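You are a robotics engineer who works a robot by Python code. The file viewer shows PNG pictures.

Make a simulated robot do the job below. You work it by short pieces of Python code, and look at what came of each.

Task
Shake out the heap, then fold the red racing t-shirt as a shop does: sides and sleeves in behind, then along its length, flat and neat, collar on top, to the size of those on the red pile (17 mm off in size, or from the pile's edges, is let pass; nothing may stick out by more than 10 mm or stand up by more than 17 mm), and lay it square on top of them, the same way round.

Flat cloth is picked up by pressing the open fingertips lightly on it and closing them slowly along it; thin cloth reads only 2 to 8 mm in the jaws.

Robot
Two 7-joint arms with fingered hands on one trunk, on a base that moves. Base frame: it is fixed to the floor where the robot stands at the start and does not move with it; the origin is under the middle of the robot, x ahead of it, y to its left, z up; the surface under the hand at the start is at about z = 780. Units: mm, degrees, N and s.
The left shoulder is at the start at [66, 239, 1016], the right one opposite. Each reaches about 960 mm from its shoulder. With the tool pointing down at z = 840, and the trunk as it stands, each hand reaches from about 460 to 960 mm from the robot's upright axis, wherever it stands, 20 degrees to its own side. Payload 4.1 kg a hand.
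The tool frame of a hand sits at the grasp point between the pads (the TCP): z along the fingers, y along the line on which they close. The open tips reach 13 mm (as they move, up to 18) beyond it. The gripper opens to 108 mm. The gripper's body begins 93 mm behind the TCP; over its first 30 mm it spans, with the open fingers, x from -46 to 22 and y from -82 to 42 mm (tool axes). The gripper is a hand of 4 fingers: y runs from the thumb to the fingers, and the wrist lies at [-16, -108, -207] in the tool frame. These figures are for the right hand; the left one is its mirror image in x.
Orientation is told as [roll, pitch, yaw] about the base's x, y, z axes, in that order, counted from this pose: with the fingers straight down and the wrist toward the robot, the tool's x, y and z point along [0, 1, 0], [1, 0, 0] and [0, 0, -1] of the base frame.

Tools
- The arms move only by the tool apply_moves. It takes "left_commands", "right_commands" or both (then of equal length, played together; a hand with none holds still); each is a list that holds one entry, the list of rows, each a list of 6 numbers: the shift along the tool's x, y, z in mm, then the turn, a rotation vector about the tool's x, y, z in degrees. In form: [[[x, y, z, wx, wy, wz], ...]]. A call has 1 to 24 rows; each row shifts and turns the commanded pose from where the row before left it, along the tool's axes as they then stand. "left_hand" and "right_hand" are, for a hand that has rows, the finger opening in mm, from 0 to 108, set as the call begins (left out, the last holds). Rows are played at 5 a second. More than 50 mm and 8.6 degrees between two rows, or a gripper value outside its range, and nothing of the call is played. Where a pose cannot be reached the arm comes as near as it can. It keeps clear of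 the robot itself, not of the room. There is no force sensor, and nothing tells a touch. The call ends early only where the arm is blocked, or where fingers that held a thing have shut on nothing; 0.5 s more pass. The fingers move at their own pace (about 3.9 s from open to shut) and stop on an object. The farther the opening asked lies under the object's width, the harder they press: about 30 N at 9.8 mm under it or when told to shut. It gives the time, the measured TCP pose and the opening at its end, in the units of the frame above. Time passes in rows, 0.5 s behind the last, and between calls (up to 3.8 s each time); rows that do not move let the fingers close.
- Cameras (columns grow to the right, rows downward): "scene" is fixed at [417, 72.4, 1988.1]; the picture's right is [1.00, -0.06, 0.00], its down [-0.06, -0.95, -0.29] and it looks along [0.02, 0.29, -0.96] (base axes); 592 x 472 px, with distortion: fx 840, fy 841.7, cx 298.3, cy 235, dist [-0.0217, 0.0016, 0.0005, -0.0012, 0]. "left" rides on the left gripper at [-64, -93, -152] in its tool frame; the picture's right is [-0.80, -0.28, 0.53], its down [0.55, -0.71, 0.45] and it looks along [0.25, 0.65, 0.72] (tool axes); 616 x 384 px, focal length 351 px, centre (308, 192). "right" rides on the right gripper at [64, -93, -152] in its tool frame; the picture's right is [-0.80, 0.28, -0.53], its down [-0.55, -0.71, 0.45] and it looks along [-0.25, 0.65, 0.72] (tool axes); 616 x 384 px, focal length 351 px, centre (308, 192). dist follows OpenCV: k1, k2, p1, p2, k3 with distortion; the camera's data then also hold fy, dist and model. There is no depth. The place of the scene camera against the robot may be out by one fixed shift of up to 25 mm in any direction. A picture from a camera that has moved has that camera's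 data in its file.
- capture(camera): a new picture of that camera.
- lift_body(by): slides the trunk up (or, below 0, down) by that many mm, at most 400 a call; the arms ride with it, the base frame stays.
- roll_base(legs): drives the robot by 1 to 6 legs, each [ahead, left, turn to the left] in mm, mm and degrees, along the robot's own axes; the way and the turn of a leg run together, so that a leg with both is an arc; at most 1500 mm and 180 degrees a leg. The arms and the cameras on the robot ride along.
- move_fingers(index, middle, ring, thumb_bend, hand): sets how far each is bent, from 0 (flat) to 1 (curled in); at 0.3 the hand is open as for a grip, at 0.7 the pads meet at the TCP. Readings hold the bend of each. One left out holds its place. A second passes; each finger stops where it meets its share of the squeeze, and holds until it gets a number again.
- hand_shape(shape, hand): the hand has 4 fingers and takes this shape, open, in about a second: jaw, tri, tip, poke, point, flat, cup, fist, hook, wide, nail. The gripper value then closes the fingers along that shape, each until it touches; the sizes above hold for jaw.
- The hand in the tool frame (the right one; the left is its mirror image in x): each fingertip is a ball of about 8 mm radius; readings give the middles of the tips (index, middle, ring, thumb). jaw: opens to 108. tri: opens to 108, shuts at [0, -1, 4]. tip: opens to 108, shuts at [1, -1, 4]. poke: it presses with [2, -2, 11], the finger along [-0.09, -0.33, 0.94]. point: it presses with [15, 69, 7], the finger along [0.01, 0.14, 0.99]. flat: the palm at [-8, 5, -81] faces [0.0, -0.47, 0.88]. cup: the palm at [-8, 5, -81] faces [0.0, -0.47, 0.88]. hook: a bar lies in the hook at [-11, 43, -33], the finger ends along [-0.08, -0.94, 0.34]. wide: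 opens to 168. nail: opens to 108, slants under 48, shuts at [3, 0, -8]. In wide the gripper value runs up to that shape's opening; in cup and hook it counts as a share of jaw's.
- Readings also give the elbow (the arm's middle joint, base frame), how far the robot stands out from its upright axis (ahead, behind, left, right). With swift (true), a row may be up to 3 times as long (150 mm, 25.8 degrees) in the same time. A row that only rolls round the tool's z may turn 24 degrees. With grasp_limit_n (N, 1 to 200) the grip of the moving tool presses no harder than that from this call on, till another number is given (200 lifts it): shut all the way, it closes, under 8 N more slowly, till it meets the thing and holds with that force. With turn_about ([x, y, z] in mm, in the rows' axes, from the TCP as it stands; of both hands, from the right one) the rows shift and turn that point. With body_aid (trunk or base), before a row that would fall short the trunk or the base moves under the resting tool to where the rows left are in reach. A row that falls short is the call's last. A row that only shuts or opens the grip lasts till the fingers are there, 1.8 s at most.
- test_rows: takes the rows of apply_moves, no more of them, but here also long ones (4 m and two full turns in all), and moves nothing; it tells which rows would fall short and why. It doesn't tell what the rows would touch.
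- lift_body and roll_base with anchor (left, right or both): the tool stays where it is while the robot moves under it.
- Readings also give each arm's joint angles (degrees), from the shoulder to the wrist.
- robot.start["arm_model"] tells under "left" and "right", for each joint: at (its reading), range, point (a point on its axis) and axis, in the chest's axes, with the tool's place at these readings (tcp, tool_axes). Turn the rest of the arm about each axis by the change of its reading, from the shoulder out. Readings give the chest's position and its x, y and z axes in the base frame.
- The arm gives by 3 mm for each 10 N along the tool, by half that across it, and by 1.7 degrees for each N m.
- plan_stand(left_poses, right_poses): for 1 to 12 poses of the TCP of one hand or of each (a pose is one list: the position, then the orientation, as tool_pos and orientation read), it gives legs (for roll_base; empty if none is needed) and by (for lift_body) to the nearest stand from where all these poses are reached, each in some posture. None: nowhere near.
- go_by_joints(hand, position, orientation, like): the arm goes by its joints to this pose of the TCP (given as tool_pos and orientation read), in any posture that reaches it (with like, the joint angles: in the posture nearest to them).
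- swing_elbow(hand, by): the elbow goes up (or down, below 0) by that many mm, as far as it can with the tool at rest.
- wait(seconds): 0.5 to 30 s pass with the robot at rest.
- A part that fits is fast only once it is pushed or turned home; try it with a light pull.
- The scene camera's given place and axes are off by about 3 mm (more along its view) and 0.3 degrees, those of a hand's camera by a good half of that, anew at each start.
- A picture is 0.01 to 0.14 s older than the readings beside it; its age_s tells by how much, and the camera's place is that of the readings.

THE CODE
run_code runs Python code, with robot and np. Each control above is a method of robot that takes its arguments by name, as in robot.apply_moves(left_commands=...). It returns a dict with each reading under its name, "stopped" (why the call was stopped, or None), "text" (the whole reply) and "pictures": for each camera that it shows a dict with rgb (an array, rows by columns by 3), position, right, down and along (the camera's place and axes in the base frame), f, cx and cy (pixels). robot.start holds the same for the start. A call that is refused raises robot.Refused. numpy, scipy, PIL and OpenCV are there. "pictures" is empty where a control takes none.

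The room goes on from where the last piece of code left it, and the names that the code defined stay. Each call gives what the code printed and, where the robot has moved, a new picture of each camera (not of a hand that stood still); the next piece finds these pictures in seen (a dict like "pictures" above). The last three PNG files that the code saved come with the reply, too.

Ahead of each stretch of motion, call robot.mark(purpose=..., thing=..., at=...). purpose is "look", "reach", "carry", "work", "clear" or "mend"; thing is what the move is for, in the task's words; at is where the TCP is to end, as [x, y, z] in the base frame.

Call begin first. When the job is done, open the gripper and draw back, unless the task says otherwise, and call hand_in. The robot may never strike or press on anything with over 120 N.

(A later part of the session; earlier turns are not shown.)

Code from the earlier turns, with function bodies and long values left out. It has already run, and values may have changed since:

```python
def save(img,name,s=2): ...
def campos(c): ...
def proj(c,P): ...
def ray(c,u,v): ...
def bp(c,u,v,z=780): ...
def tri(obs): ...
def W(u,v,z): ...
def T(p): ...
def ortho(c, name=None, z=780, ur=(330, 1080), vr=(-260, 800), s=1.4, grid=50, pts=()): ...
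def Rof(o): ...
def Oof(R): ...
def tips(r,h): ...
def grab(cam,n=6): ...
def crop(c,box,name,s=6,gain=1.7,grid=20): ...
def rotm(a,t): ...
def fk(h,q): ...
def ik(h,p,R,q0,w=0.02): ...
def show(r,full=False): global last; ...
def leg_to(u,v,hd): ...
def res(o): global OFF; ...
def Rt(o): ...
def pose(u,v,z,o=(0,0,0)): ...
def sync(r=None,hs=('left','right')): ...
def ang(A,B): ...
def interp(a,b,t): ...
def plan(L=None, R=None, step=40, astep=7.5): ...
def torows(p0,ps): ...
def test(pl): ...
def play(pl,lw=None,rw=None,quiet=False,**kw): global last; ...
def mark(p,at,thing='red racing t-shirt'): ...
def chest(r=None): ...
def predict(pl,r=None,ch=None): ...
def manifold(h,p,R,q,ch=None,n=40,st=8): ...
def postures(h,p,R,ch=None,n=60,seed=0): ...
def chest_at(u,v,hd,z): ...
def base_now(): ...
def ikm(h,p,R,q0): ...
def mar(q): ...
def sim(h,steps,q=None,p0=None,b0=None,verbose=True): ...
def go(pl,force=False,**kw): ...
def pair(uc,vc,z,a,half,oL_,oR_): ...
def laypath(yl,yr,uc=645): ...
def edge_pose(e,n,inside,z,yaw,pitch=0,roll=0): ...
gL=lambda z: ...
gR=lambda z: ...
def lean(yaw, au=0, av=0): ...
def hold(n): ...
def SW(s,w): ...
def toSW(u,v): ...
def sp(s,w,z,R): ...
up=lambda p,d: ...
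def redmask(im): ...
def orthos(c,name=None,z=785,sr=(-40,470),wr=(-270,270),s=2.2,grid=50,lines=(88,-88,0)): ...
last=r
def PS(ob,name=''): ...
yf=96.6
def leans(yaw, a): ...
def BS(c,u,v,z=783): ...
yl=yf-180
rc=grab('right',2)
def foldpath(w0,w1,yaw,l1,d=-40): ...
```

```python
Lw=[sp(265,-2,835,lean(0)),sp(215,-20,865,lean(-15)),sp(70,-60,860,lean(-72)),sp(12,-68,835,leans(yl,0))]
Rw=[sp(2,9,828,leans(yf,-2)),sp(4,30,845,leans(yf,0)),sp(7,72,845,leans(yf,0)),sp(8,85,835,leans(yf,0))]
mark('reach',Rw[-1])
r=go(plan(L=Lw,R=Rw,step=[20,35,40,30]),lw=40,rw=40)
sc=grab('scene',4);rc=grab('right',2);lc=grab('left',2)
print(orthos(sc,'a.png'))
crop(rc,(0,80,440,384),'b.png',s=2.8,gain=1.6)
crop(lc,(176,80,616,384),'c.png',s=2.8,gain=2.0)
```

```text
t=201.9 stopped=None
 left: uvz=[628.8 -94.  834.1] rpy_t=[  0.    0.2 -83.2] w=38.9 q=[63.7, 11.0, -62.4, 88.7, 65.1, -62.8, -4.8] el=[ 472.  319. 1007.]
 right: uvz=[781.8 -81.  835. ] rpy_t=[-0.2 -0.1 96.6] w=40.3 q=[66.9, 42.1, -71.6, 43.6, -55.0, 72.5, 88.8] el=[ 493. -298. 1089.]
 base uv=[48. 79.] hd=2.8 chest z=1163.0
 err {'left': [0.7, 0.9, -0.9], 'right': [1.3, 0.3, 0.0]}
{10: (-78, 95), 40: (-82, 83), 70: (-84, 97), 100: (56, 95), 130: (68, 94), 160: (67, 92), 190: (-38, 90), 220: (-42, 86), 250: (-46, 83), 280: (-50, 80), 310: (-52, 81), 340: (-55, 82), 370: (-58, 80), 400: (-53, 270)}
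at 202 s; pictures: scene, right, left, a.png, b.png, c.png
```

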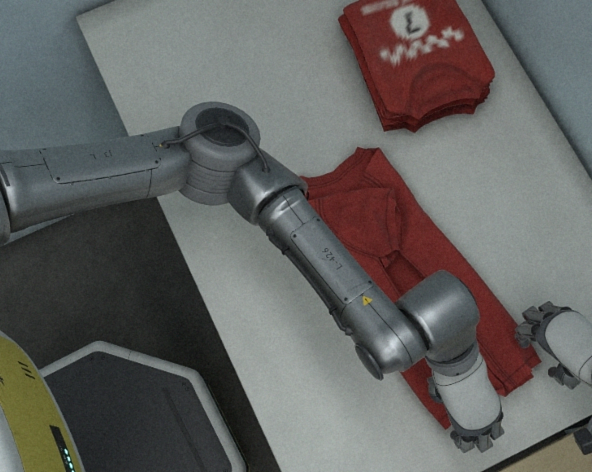

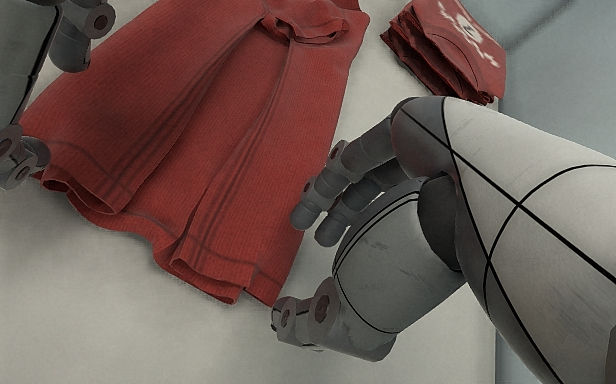

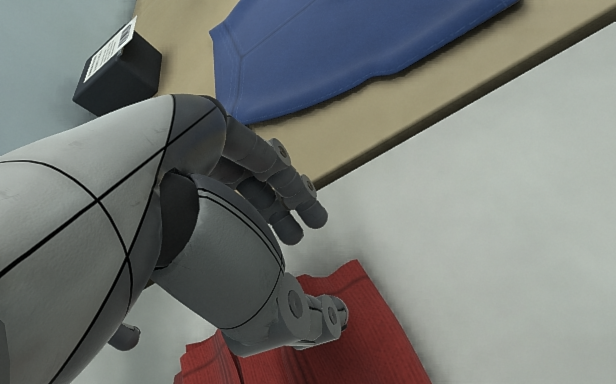

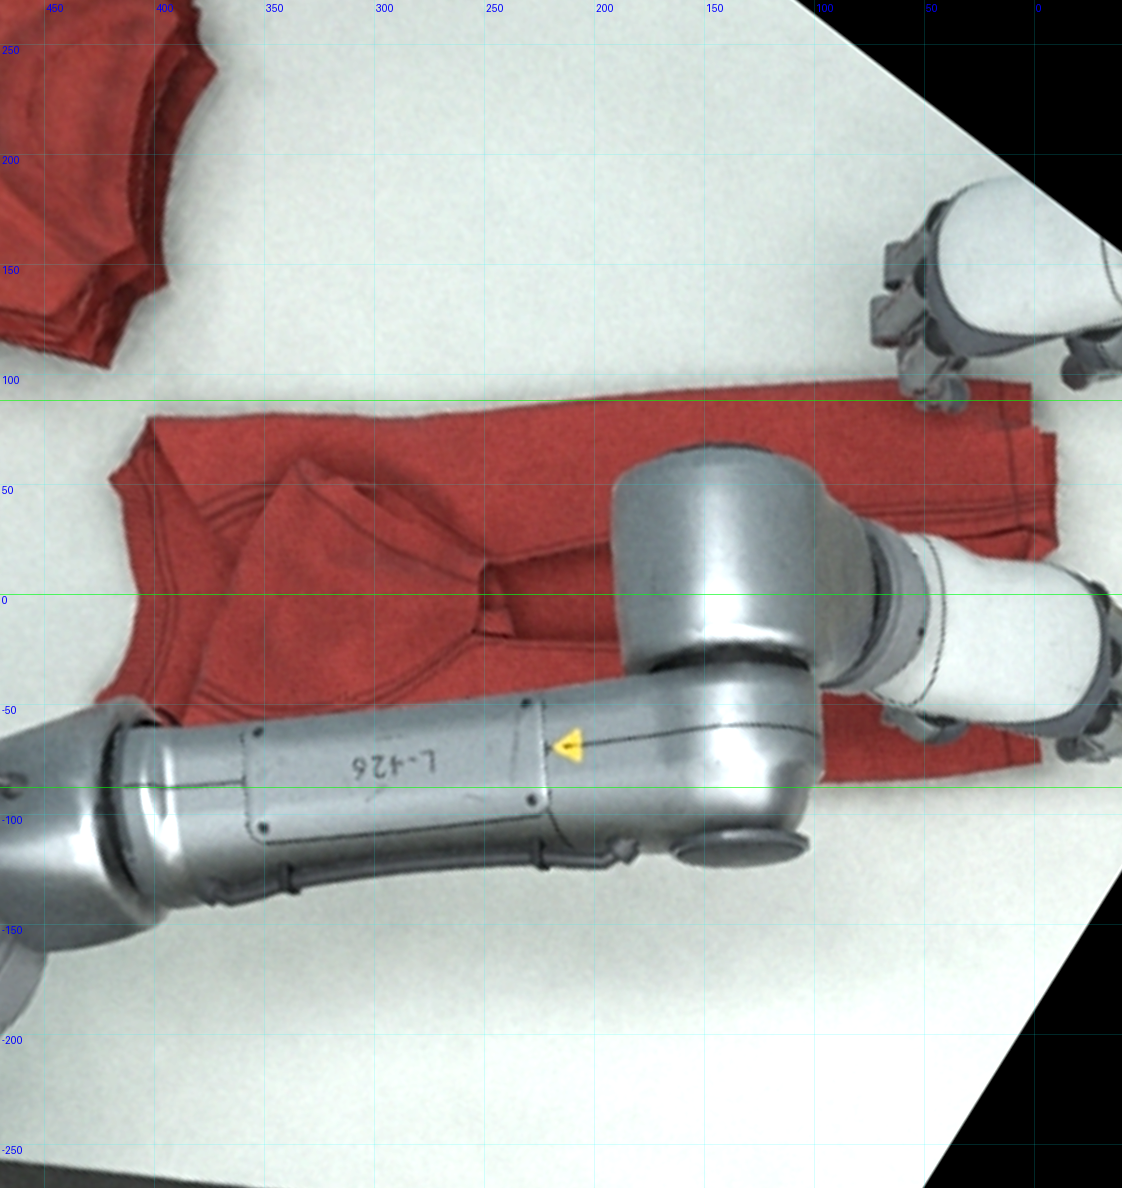

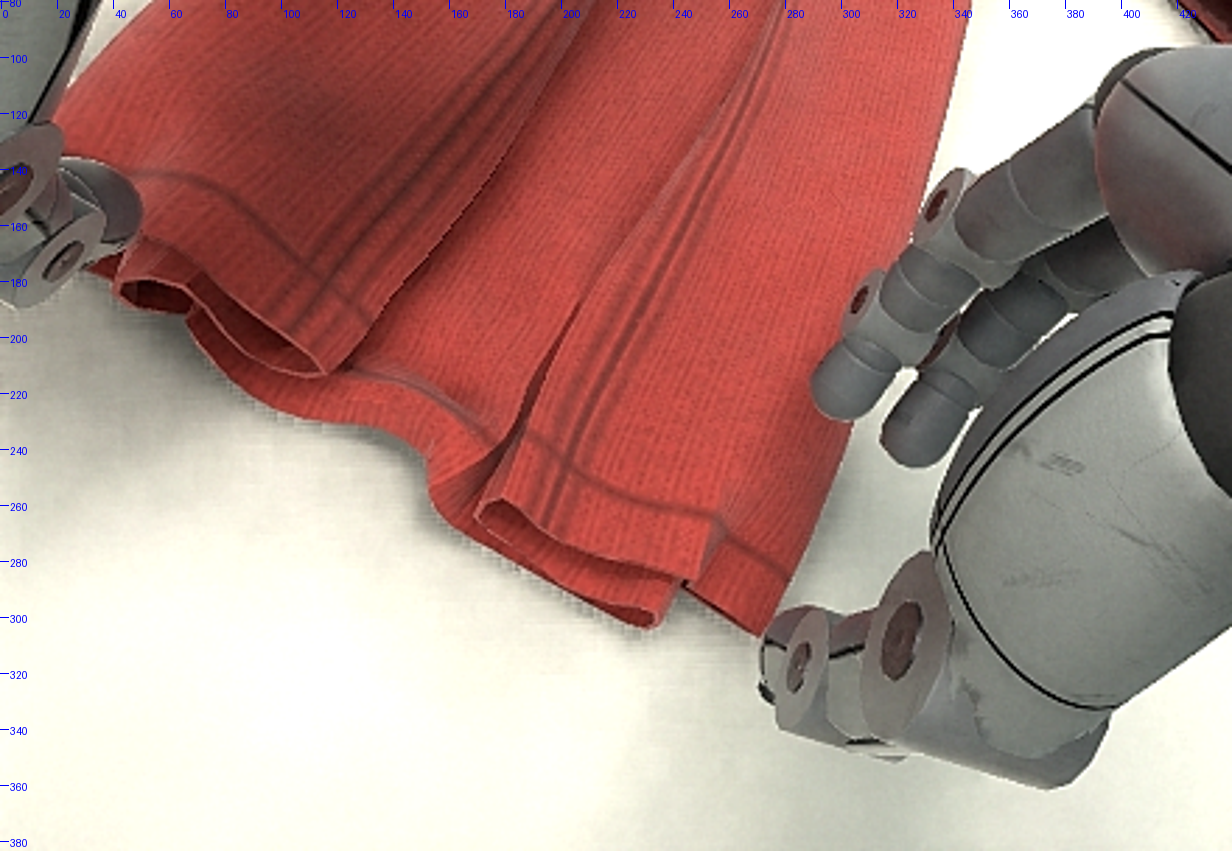

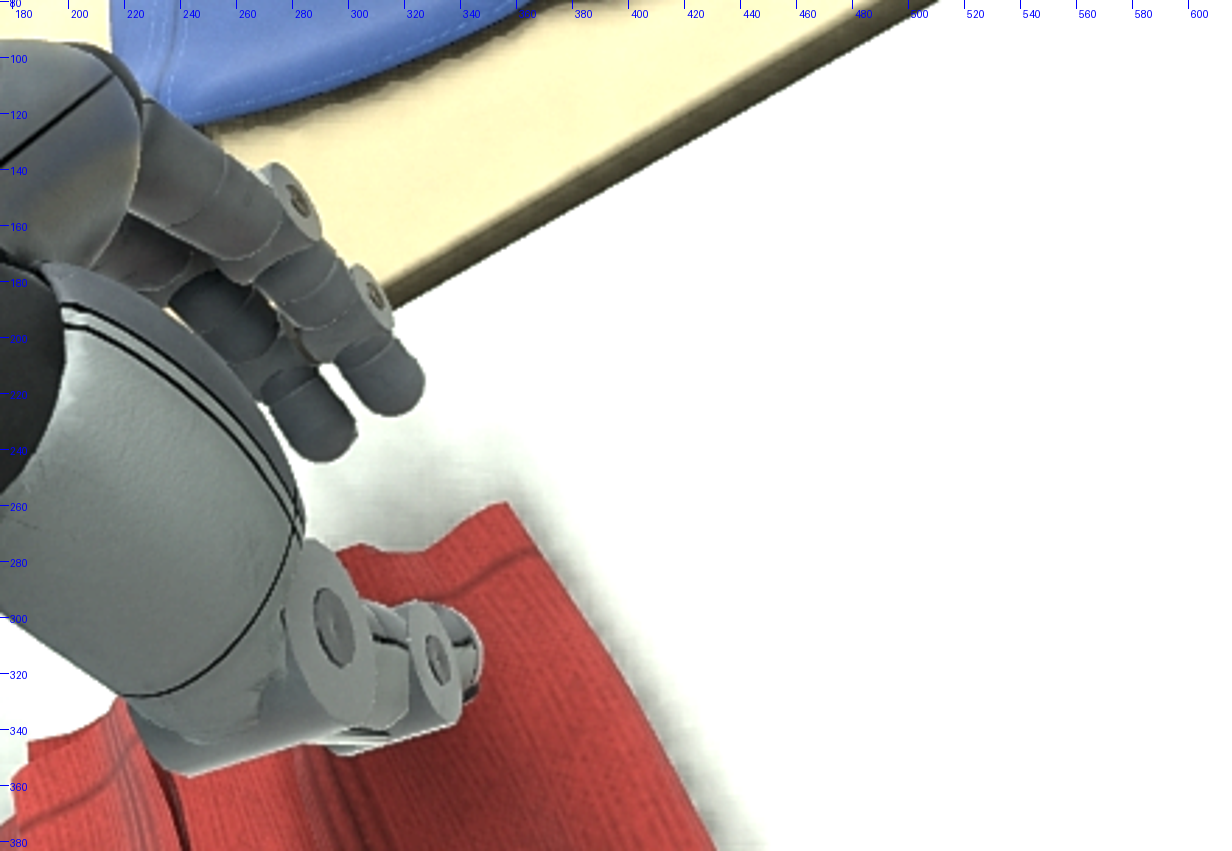

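```python
crop(sc,(430,320,580,460),'a.png',s=7,gain=2)
crop(rc,(140,0,400,100),'b.png',s=4.5,gain=1.6)
PS([(sc,540,361),(rc,272,307)],'far corner')
PS([(sc,447,429),(lc,357,259)],'near corner')
for n,px in dict(farinner=(233,303),farstep=(249,286),farflapin=(170,263),nearinner=(41,183),nearflapin=(116,213)).items():
    print(n,[ (z,BS(rc,*px,z).tolist()) for z in (783,795,810)])
print('near edge',[BS(lc,*p,785).tolist() for p in [(357,259),(380,295),(405,337),(430,382)]])
print('far edge',[BS(rc,*p,785).tolist() for p in [(272,307),(290,265),(304,230),(330,150),(345,85)]])
```

```text
far corner [ 2.5 97.5] [793.5 -85.3 780.9] [[1.0, -0.5], [-2.1, -1.2]]
near corner [ -4.5 -74.4] [ 623.6 -112.   782.9] [[-0.5, 0.5], [-1.2, 0.8]]
farinner [(783, [-8.0, 74.0]), (795, [-13.0, 71.0]), (810, [-18.0, 67.0])]
farstep [(783, [6.0, 79.0]), (795, [1.0, 75.0]), (810, [-6.0, 71.0])]
farflapin [(783, [-6.0, 31.0]), (795, [-10.0, 30.0]), (810, [-16.0, 29.0])]
nearinner [(783, [-2.0, -47.0]), (795, [-7.0, -43.0]), (810, [-13.0, -38.0])]
nearflapin [(783, [4.0, -9.0]), (795, [-1.0, -7.0]), (810, [-8.0, -5.0])]
near edge [[-3.0, -76.0], [25.0, -80.0], [52.0, -83.0], [76.0, -84.0]]
far edge [[1.0, 97.0], [33.0, 99.0], [64.0, 99.0], [156.0, 96.0], [259.0, 85.0]]
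at 202 s; pictures: a.png, b.png
```

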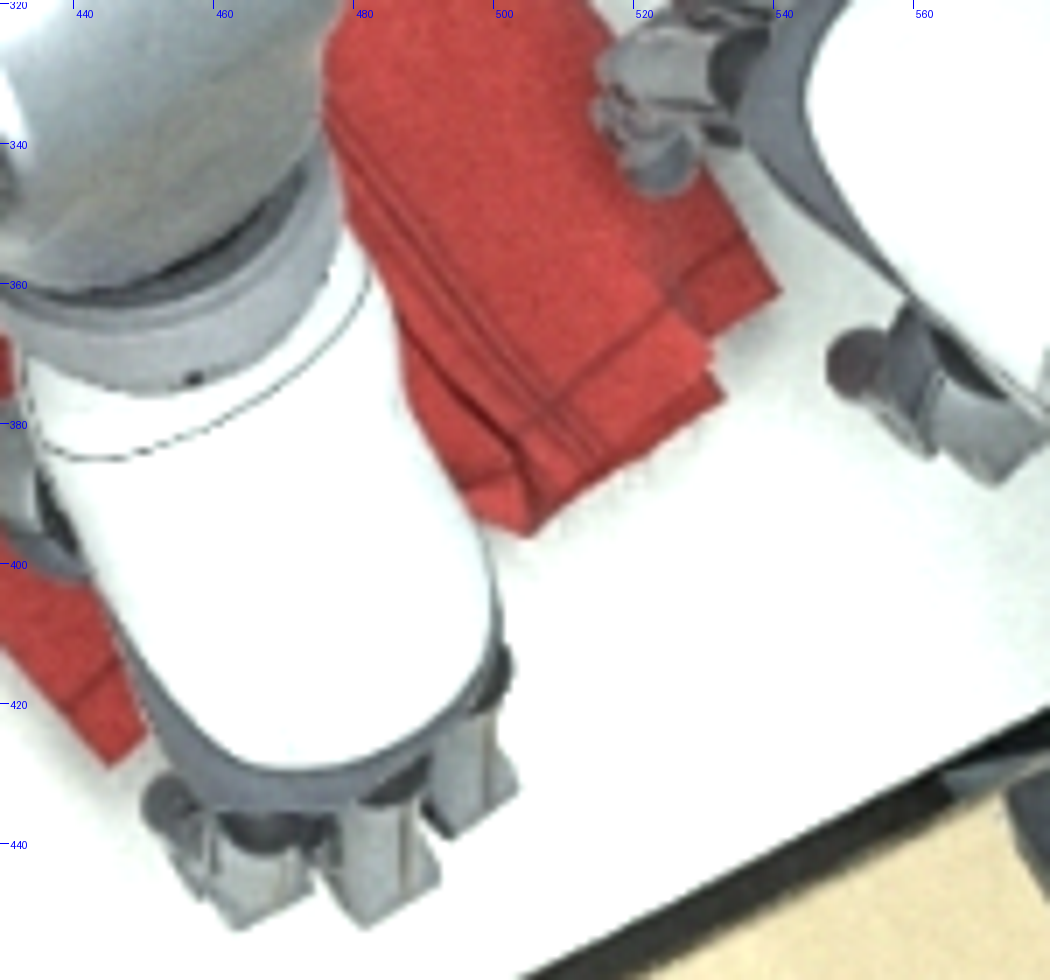

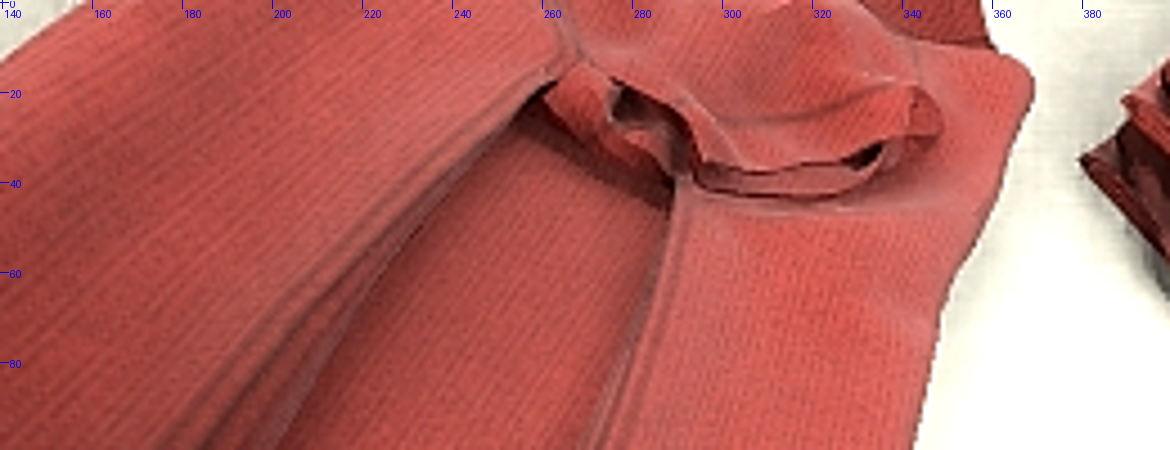

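```python
sc=grab('scene',10);rc=grab('right',5)
crop(sc,(300,140,440,290),'a.png',s=7,gain=2.2,grid=10)
crop(rc,(220,0,400,80),'b.png',s=7,gain=1.7,grid=10)
```

```text
at 202 s; pictures: a.png, b.png
```

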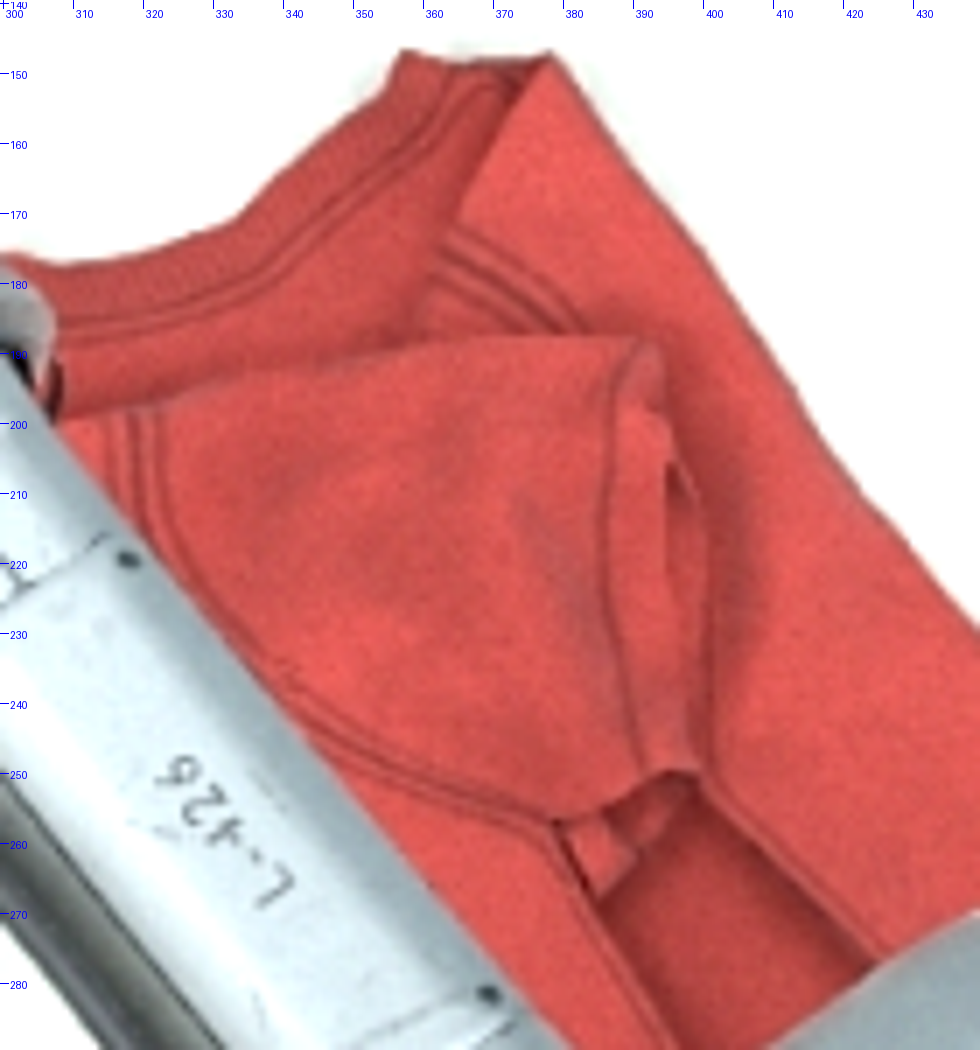

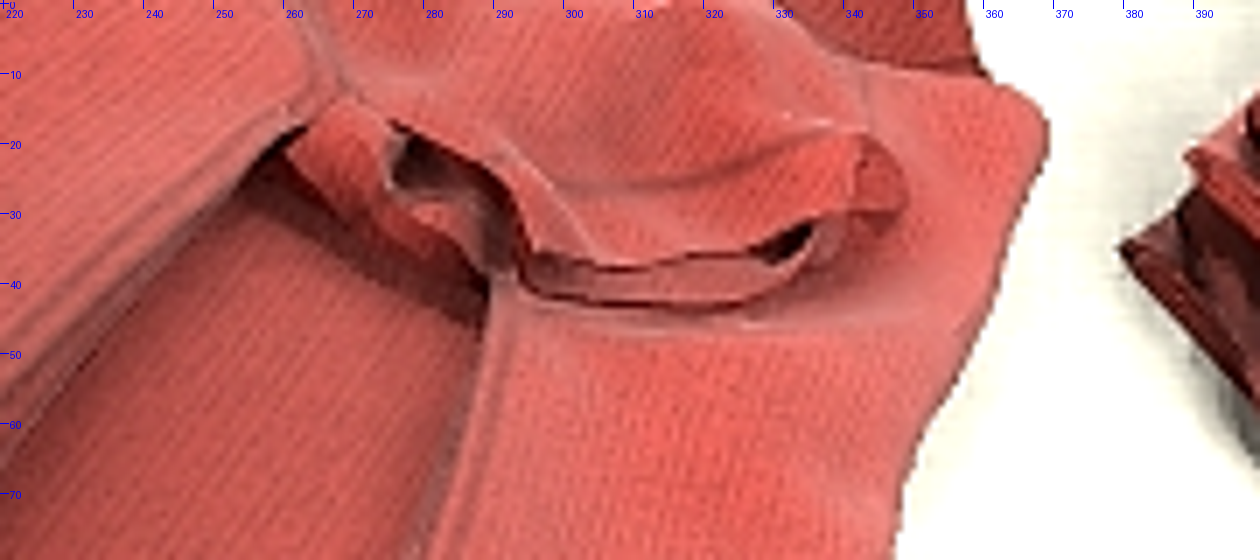

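```python
PS([(sc,392,187.5),(rc,342,18)],'cuff top corner')
PS([(sc,395,206),(rc,335,31)],'cuff gap')
PS([(sc,398.5,249.5),(rc,294,37)],'cuff low corner')
PS([(sc,378,147),(rc,368,16)],'far shoulder')
PS([(sc,379,257),(rc,265,13)],'armpit near')
PS([(sc,385,268),(rc,260,21)],'far sleeve tip')
```

```text
cuff top corner [329.1  48.1] [706.9 233.5 809.8] [[-2.9, 2.4], [4.5, 1.7]]
cuff gap [305.1  43.8] [705.4 209.1 802.2] [[0.1, -0.1], [-0.2, -0.2]]
cuff low corner [247.2  11.8] [680.3 147.9 797.5] [[0.2, -0.2], [-0.5, -0.2]]
far shoulder [397.4  72.8] [723.7 304.1 803.2] [[-0.7, 0.6], [1.0, 0.4]]
armpit near [252.4 -21.3] [646.8 149.3 795.7] [[-1.0, 1.2], [2.2, 0.6]]
far sleeve tip [234.4 -21.2] [649.  131.4 795.4] [[-0.1, 0.2], [0.4, 0.1]]
at 202 s; pictures: none, as the robot has not moved
```

```python
PR=sp(14,82,792.5,leans(yf,-5));PL=sp(11,-68,792.3,leans(yl,0))
mark('reach',PR)
r=go(plan(L=[up(PL,8),PL],R=[up(PR,8),PR],step=[14,4]),lw=34,rw=34)
rc=grab('right',2);lc=grab('left',2)
crop(rc,(150,150,440,384),'b.png',s=3.5,gain=1.6)
crop(lc,(176,150,466,384),'c.png',s=3.5,gain=2.0)
for h in ('left','right'):print([ (toSW(*T(p)[:2]).round(0).tolist(),round(p[2],1)) for p in tips(r,h)])
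```

```text
t=203.4 stopped=None
 left: uvz=[627.9 -95.  793.3] rpy_t=[  0.1   0.3 -83.2] w=34.6 q=[61.5, 9.9, -65.2, 85.2, 63.8, -58.9, -7.1] el=[463. 316. 992.]
 right: uvz=[778.9 -74.8 795.6] rpy_t=[-0.5 -4.8 96.7] w=34.6 q=[62.7, 38.7, -69.6, 38.3, -51.8, 72.0, 82.1] el=[ 489. -286. 1057.]
 base uv=[48. 79.] hd=2.8 chest z=1163.5
 err {'left': [-0.3, 0.8, 1.0], 'right': [2.0, 0.8, 3.1]}
[([-13.0, -78.0], np.float64(789.3)), ([-13.0, -57.0], np.float64(788.8)), ([-13.0, -40.0], np.float64(793.3)), ([37.0, -66.0], np.float64(791.2))]
[([39.0, 76.0], np.float64(793.9)), ([40.0, 94.0], np.float64(794.3)), ([40.0, 112.0], np.float64(797.4)), ([-10.0, 86.0], np.float64(790.1))]
at 203 s; pictures: scene, right, left, b.png, c.png
```

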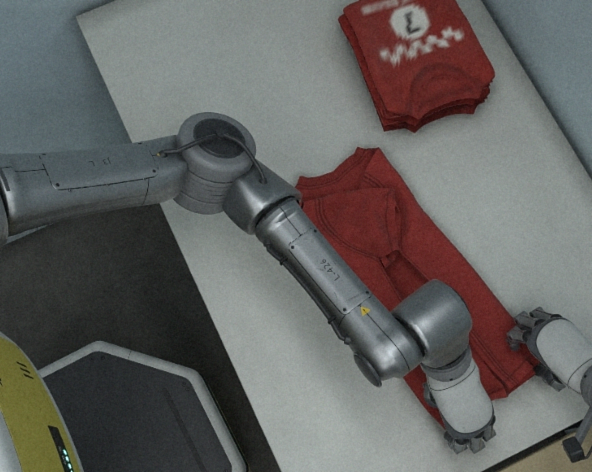

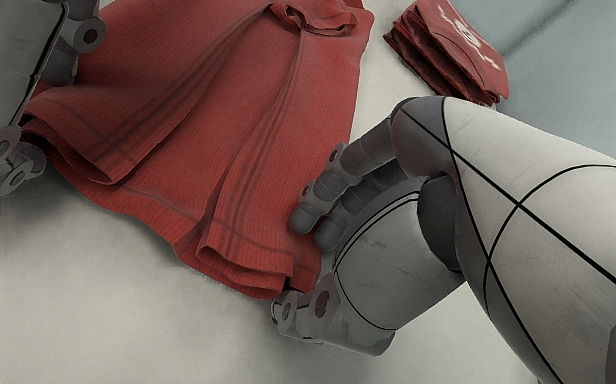

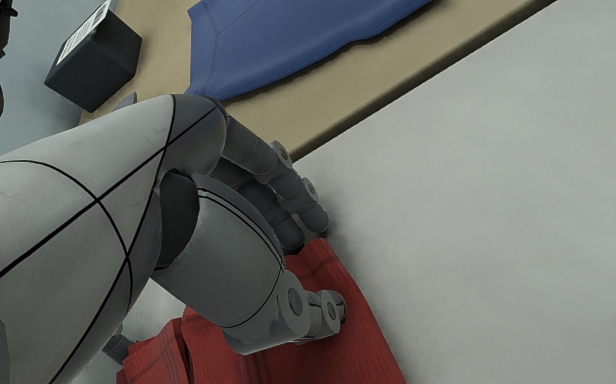

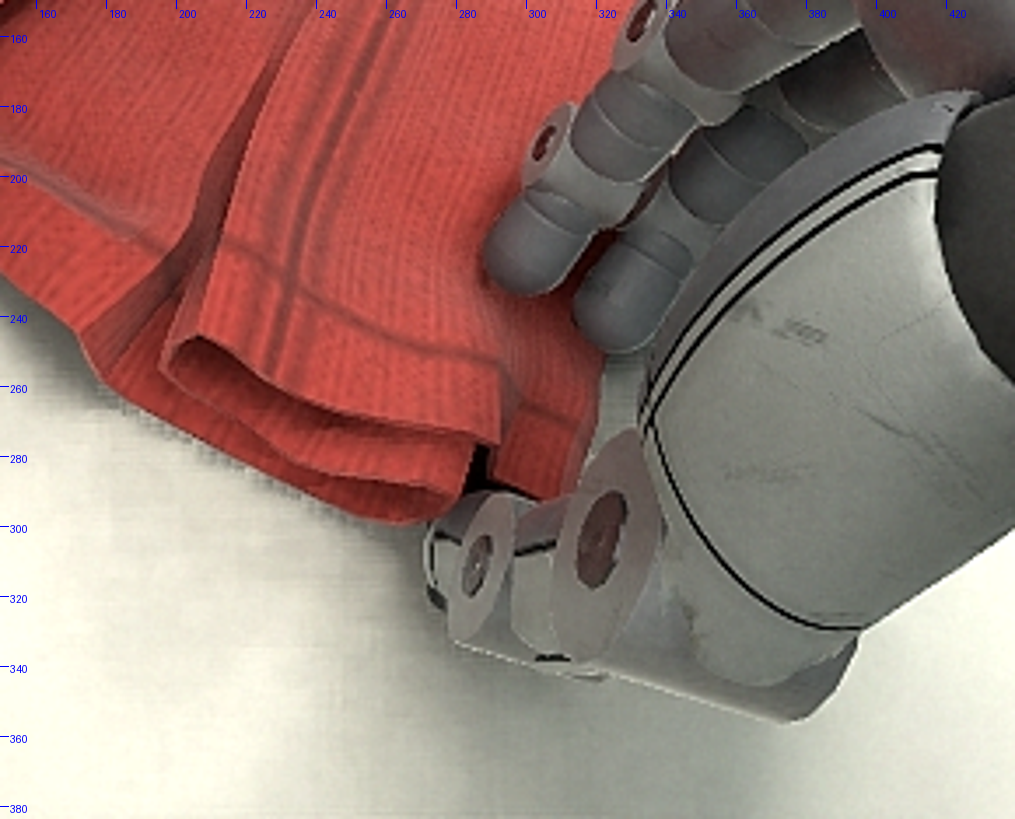

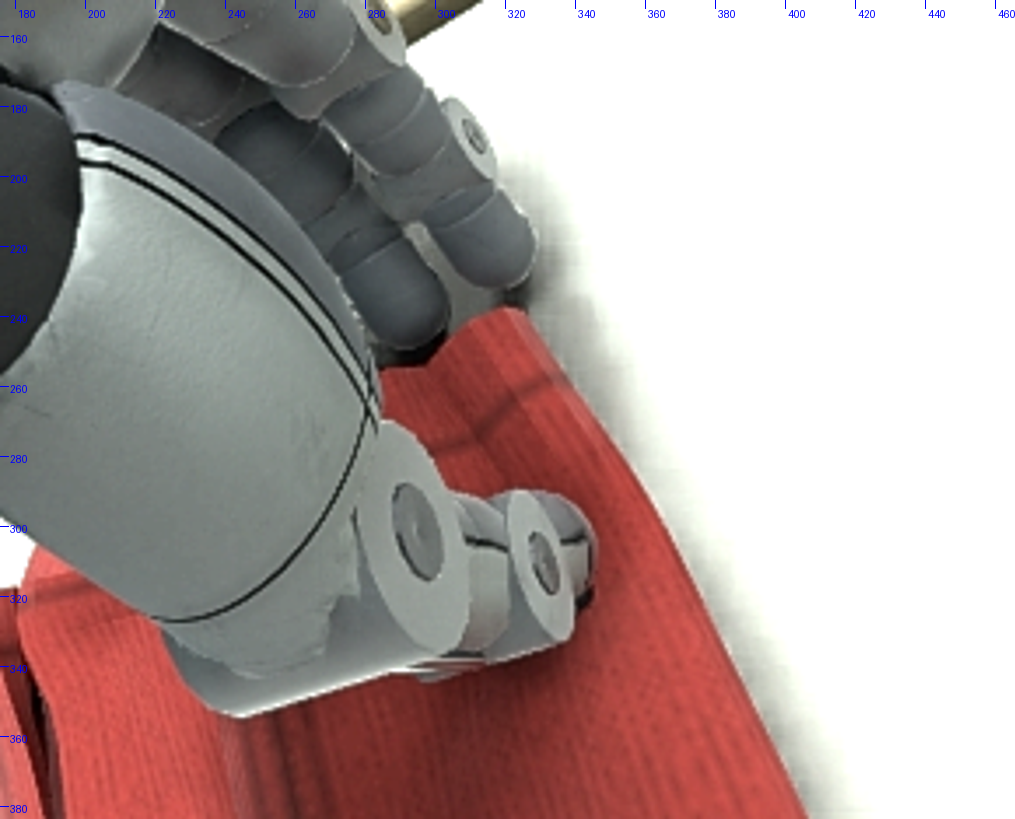

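```python
mark('work',sp(8,82,815,leans(yf,-3)))
r=play(hold(2),lw=0,rw=0)
rc=grab('right',2);lc=grab('left',2)
crop(rc,(150,150,440,384),'b.png',s=3.5,gain=1.6)
crop(lc,(176,150,466,384),'c.png',s=3.5,gain=2.0)
for h in ('left','right'):print([ (toSW(*T(p)[:2]).round(0).tolist(),round(p[2],1)) for p in tips(r,h)])
```

```text
t=206.3 stopped=None
 left: uvz=[628.  -95.4 793.4] rpy_t=[  0.1   0.2 -83.2] w=0.0 q=[61.5, 9.9, -65.2, 85.2, 63.8, -58.9, -7.1] el=[463. 316. 991.]
 right: uvz=[779.1 -74.4 795.1] rpy_t=[-0.5 -5.1 96.7] w=0.0 q=[62.6, 38.7, -69.5, 38.1, -51.7, 72.1, 81.9] el=[ 489. -286. 1056.]
 base uv=[48. 79.] hd=2.8 chest z=1163.3
 err {'left': [-0.2, 0.5, 1.1], 'right': [2.2, 1.3, 2.6]}
[([11.0, -78.0], np.float64(789.1)), ([8.0, -58.0], np.float64(786.6)), ([12.0, -40.0], np.float64(793.6)), ([15.0, -70.0], np.float64(790.7))]
[([17.0, 74.0], np.float64(791.2)), ([17.0, 96.0], np.float64(791.1)), ([14.0, 112.0], np.float64(795.6)), ([7.0, 84.0], np.float64(790.4))]
at 206 s; pictures: scene, right, left, b.png, c.png
```

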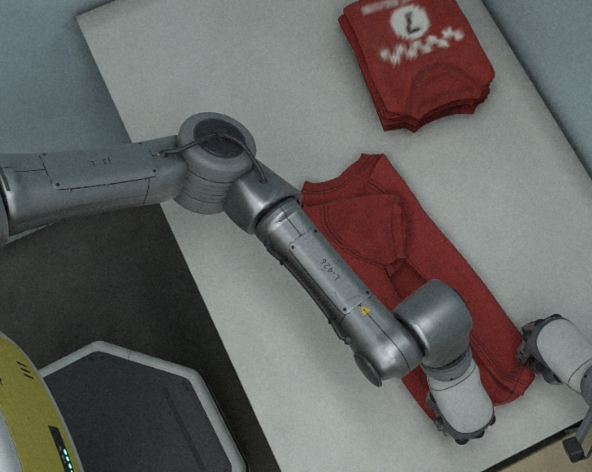

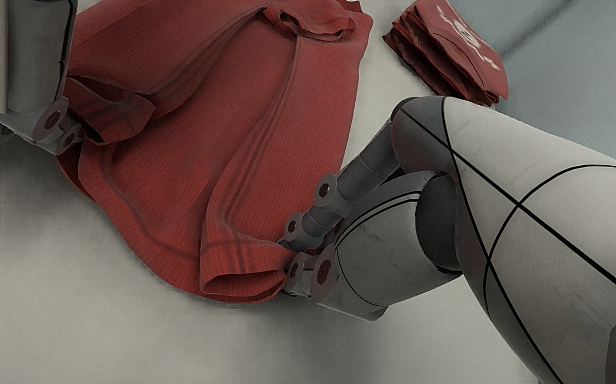

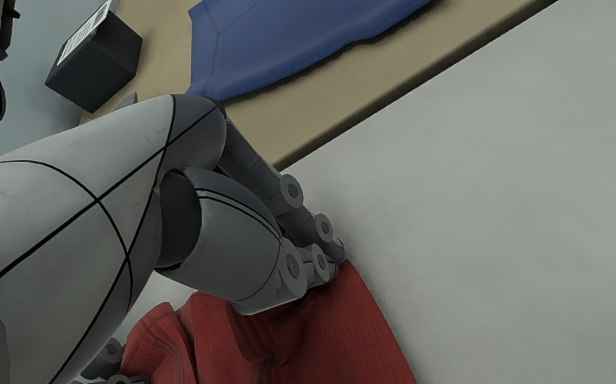

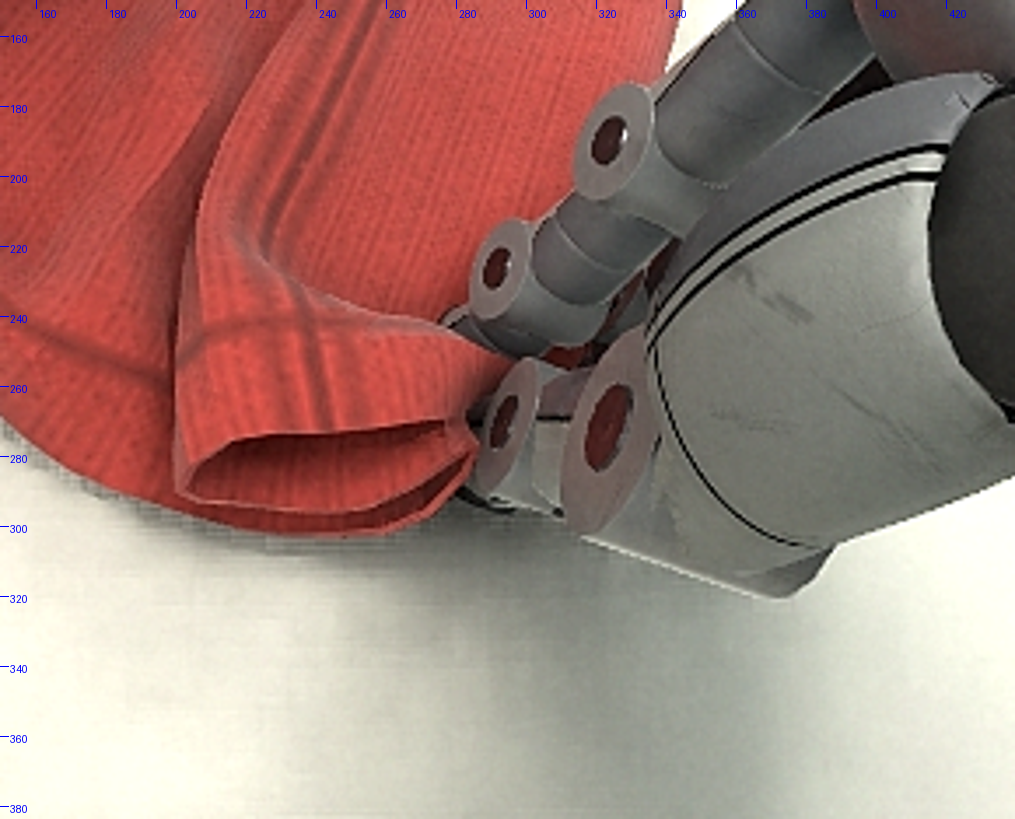

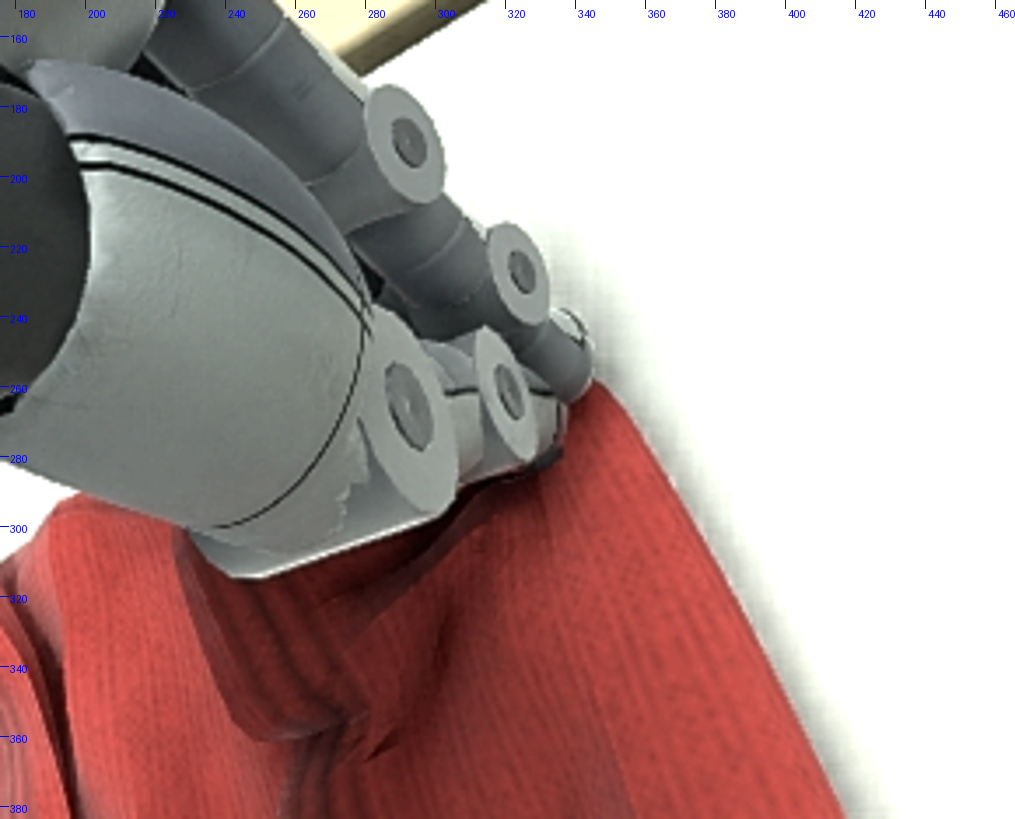

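```python
Lw=[sp(8,-68,806,leans(yl,0)),sp(-12,-69,830,leans(yl,0))]
Rw=[sp(11,82,806,leans(yf,-4)),sp(-10,82,830,leans(yf,0))]
mark('work',Rw[-1])
r=go(plan(L=Lw,R=Rw,step=[7,11]))
sc=grab('scene',4);rc=grab('right',2);lc=grab('left',2)
print(orthos(sc,'a.png',sr=(-70,450)))
crop(rc,(0,0,440,384),'b.png',s=2.6,gain=1.6)
crop(lc,(100,150,466,384),'c.png',s=3,gain=2.0)
```

```text
t=208.1 stopped=None
 left: uvz=[ 630.5 -118.   829.8] rpy_t=[  0.    0.2 -83.1] w=0.0 q=[65.2, 7.9, -63.5, 84.4, 65.1, -61.3, -5.0] el=[ 473.  297. 1012.]
 right: uvz=[781.6 -98.2 829.5] rpy_t=[-0.2  0.1 96.7] w=0.0 q=[66.1, 42.9, -71.5, 42.6, -54.8, 73.4, 86.9] el=[ 490. -304. 1087.]
 base uv=[48. 79.] hd=2.8 chest z=1163.3
 err {'left': [0.7, 0.9, -0.2], 'right': [2.0, 1.3, -0.5]}
{10: (-75, 85), 40: (-80, 100), 70: (54, 99), 100: (65, 97), 130: (63, 97), 160: (-40, 95), 190: (-45, 94), 220: (-48, 92), 250: (-51, 90), 280: (-55, 92), 310: (-57, 93), 340: (-60, 92), 370: (-61, 79), 400: (138, 270)}
at 208 s; pictures: scene, right, left, a.png, b.png, c.png
```

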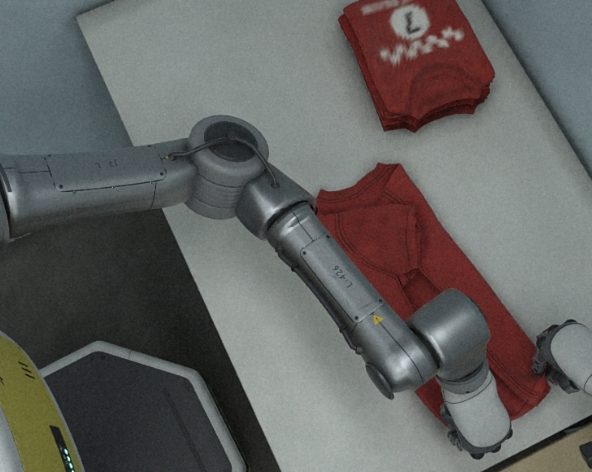

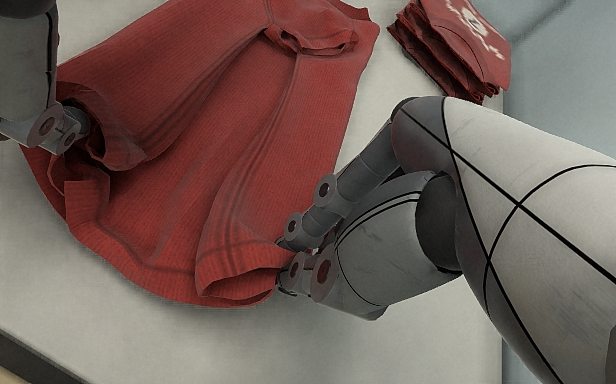

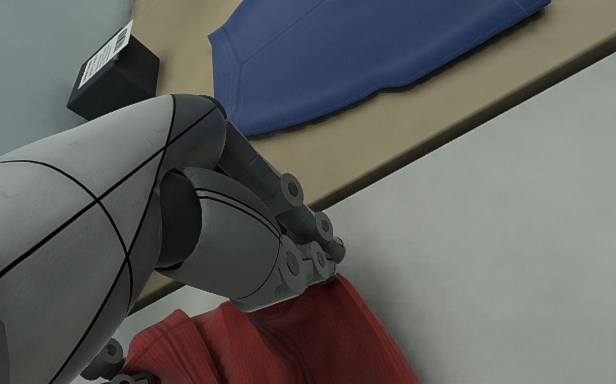

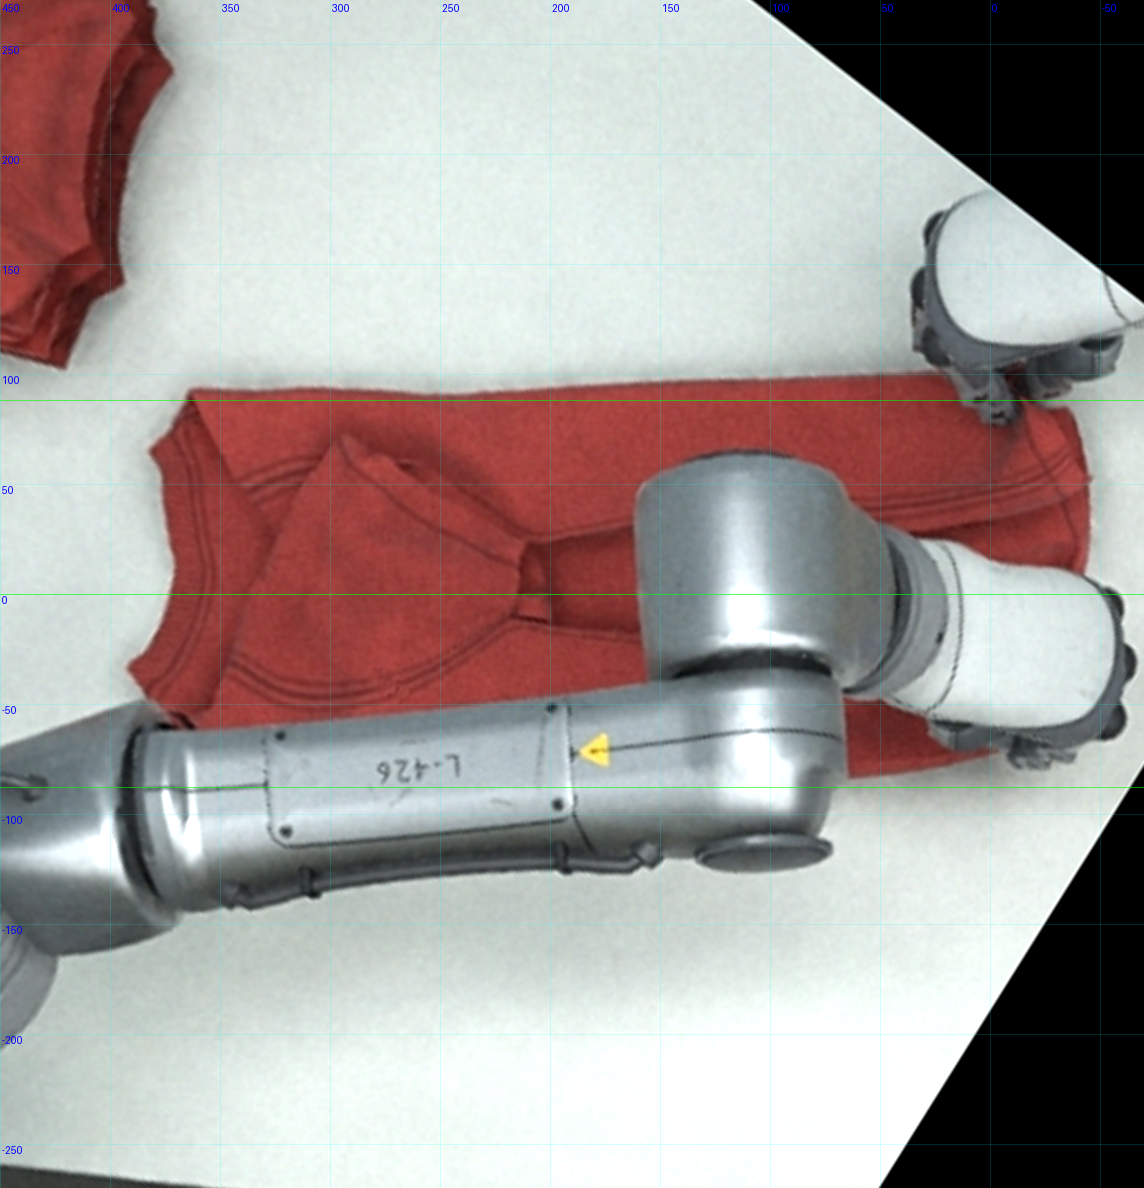

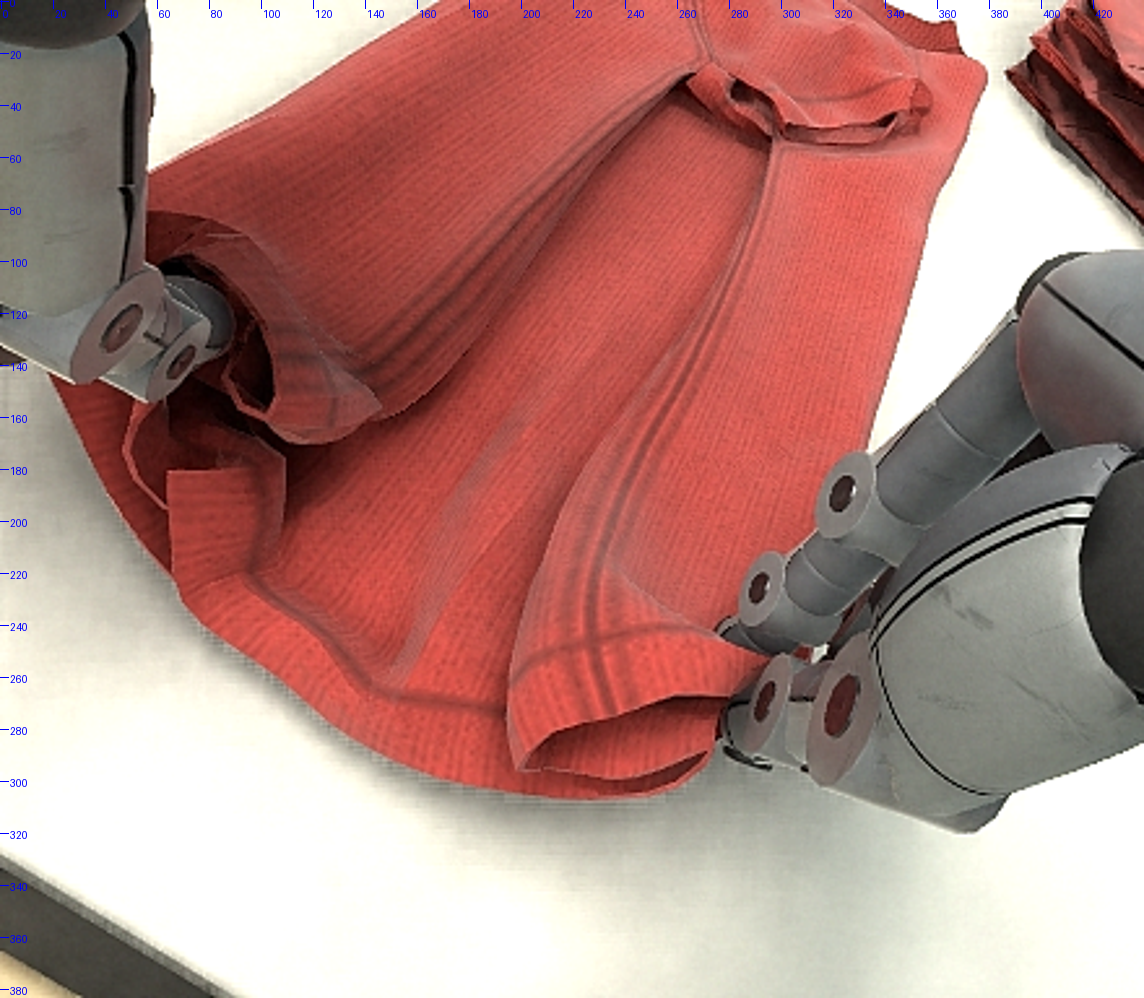

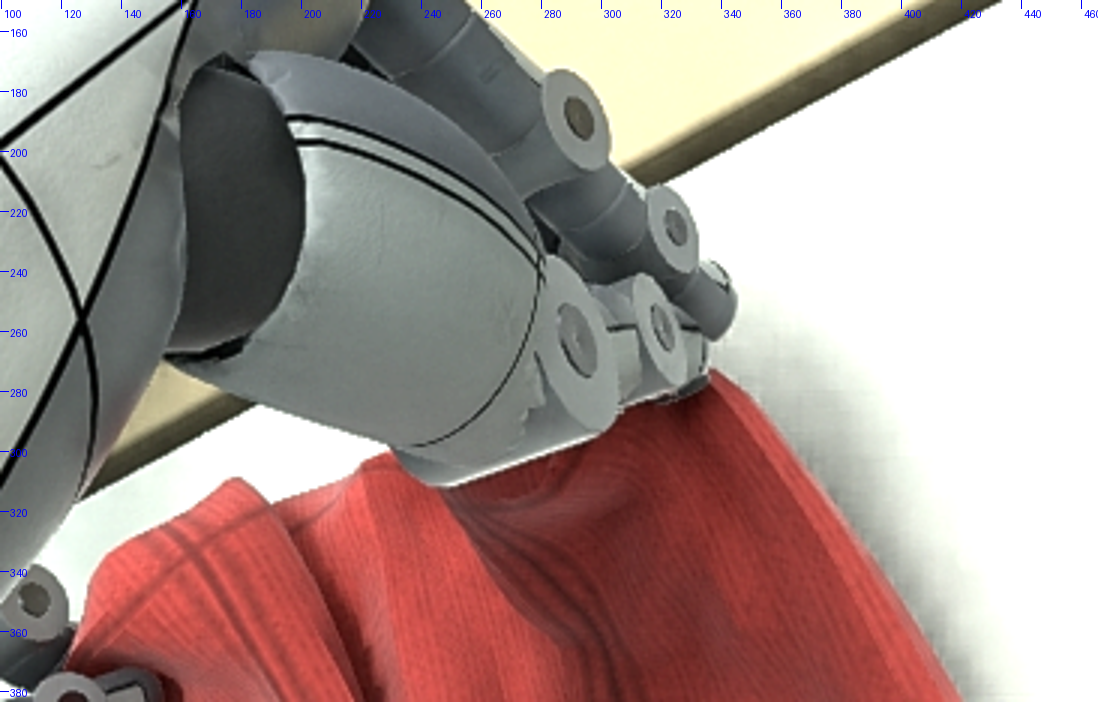

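```python
S=[(15,880,0),(60,920,0),(120,945,0),(180,950,2),(240,935,6),(285,905,10),(312,868,12)]
Lw=[sp(s,-71,z,leans(yl,l)) for s,z,l in S];Rw=[sp(s,84,z,leans(yf,l)) for s,z,l in S]
mark('work',Rw[-1])
r=go(plan(L=Lw,R=Rw,step=[22,24,24,24,24,20,14]))
sc=grab('scene',4);rc=grab('right',2);lc=grab('left',2)
print(orthos(sc,'a.png',sr=(50,500)))
crop(rc,(0,0,616,384),'b.png',s=2,gain=1.6)
crop(lc,(0,0,616,384),'c.png',s=2,gain=2.0)
```

```text
t=213.9 stopped=None
 left: uvz=[591.1 203.1 867.5] rpy_t=[ -0.1 -11.9 -83.4] w=0.0 q=[40.4, 49.9, -40.5, 118.7, 87.7, -60.6, -26.7] el=[341. 588. 997.]
 right: uvz=[745.3 221.6 867.1] rpy_t=[-0.4 12.1 96.7] w=0.0 q=[84.4, 11.7, -82.3, 32.6, -63.8, 66.4, 115.7] el=[ 526.  -71. 1131.]
 base uv=[48. 79.] hd=2.8 chest z=1163.3
 err {'left': [0.5, 0.4, -0.5], 'right': [0.7, 1.1, -0.9]}
{190: (-82, 99), 220: (-82, 106), 250: (-80, 110), 280: (-78, 113), 310: (-77, 88), 340: (-74, 93), 370: (-66, 79), 400: (216, 270)}
at 214 s; pictures: scene, right, left, a.png, b.png, c.png
```

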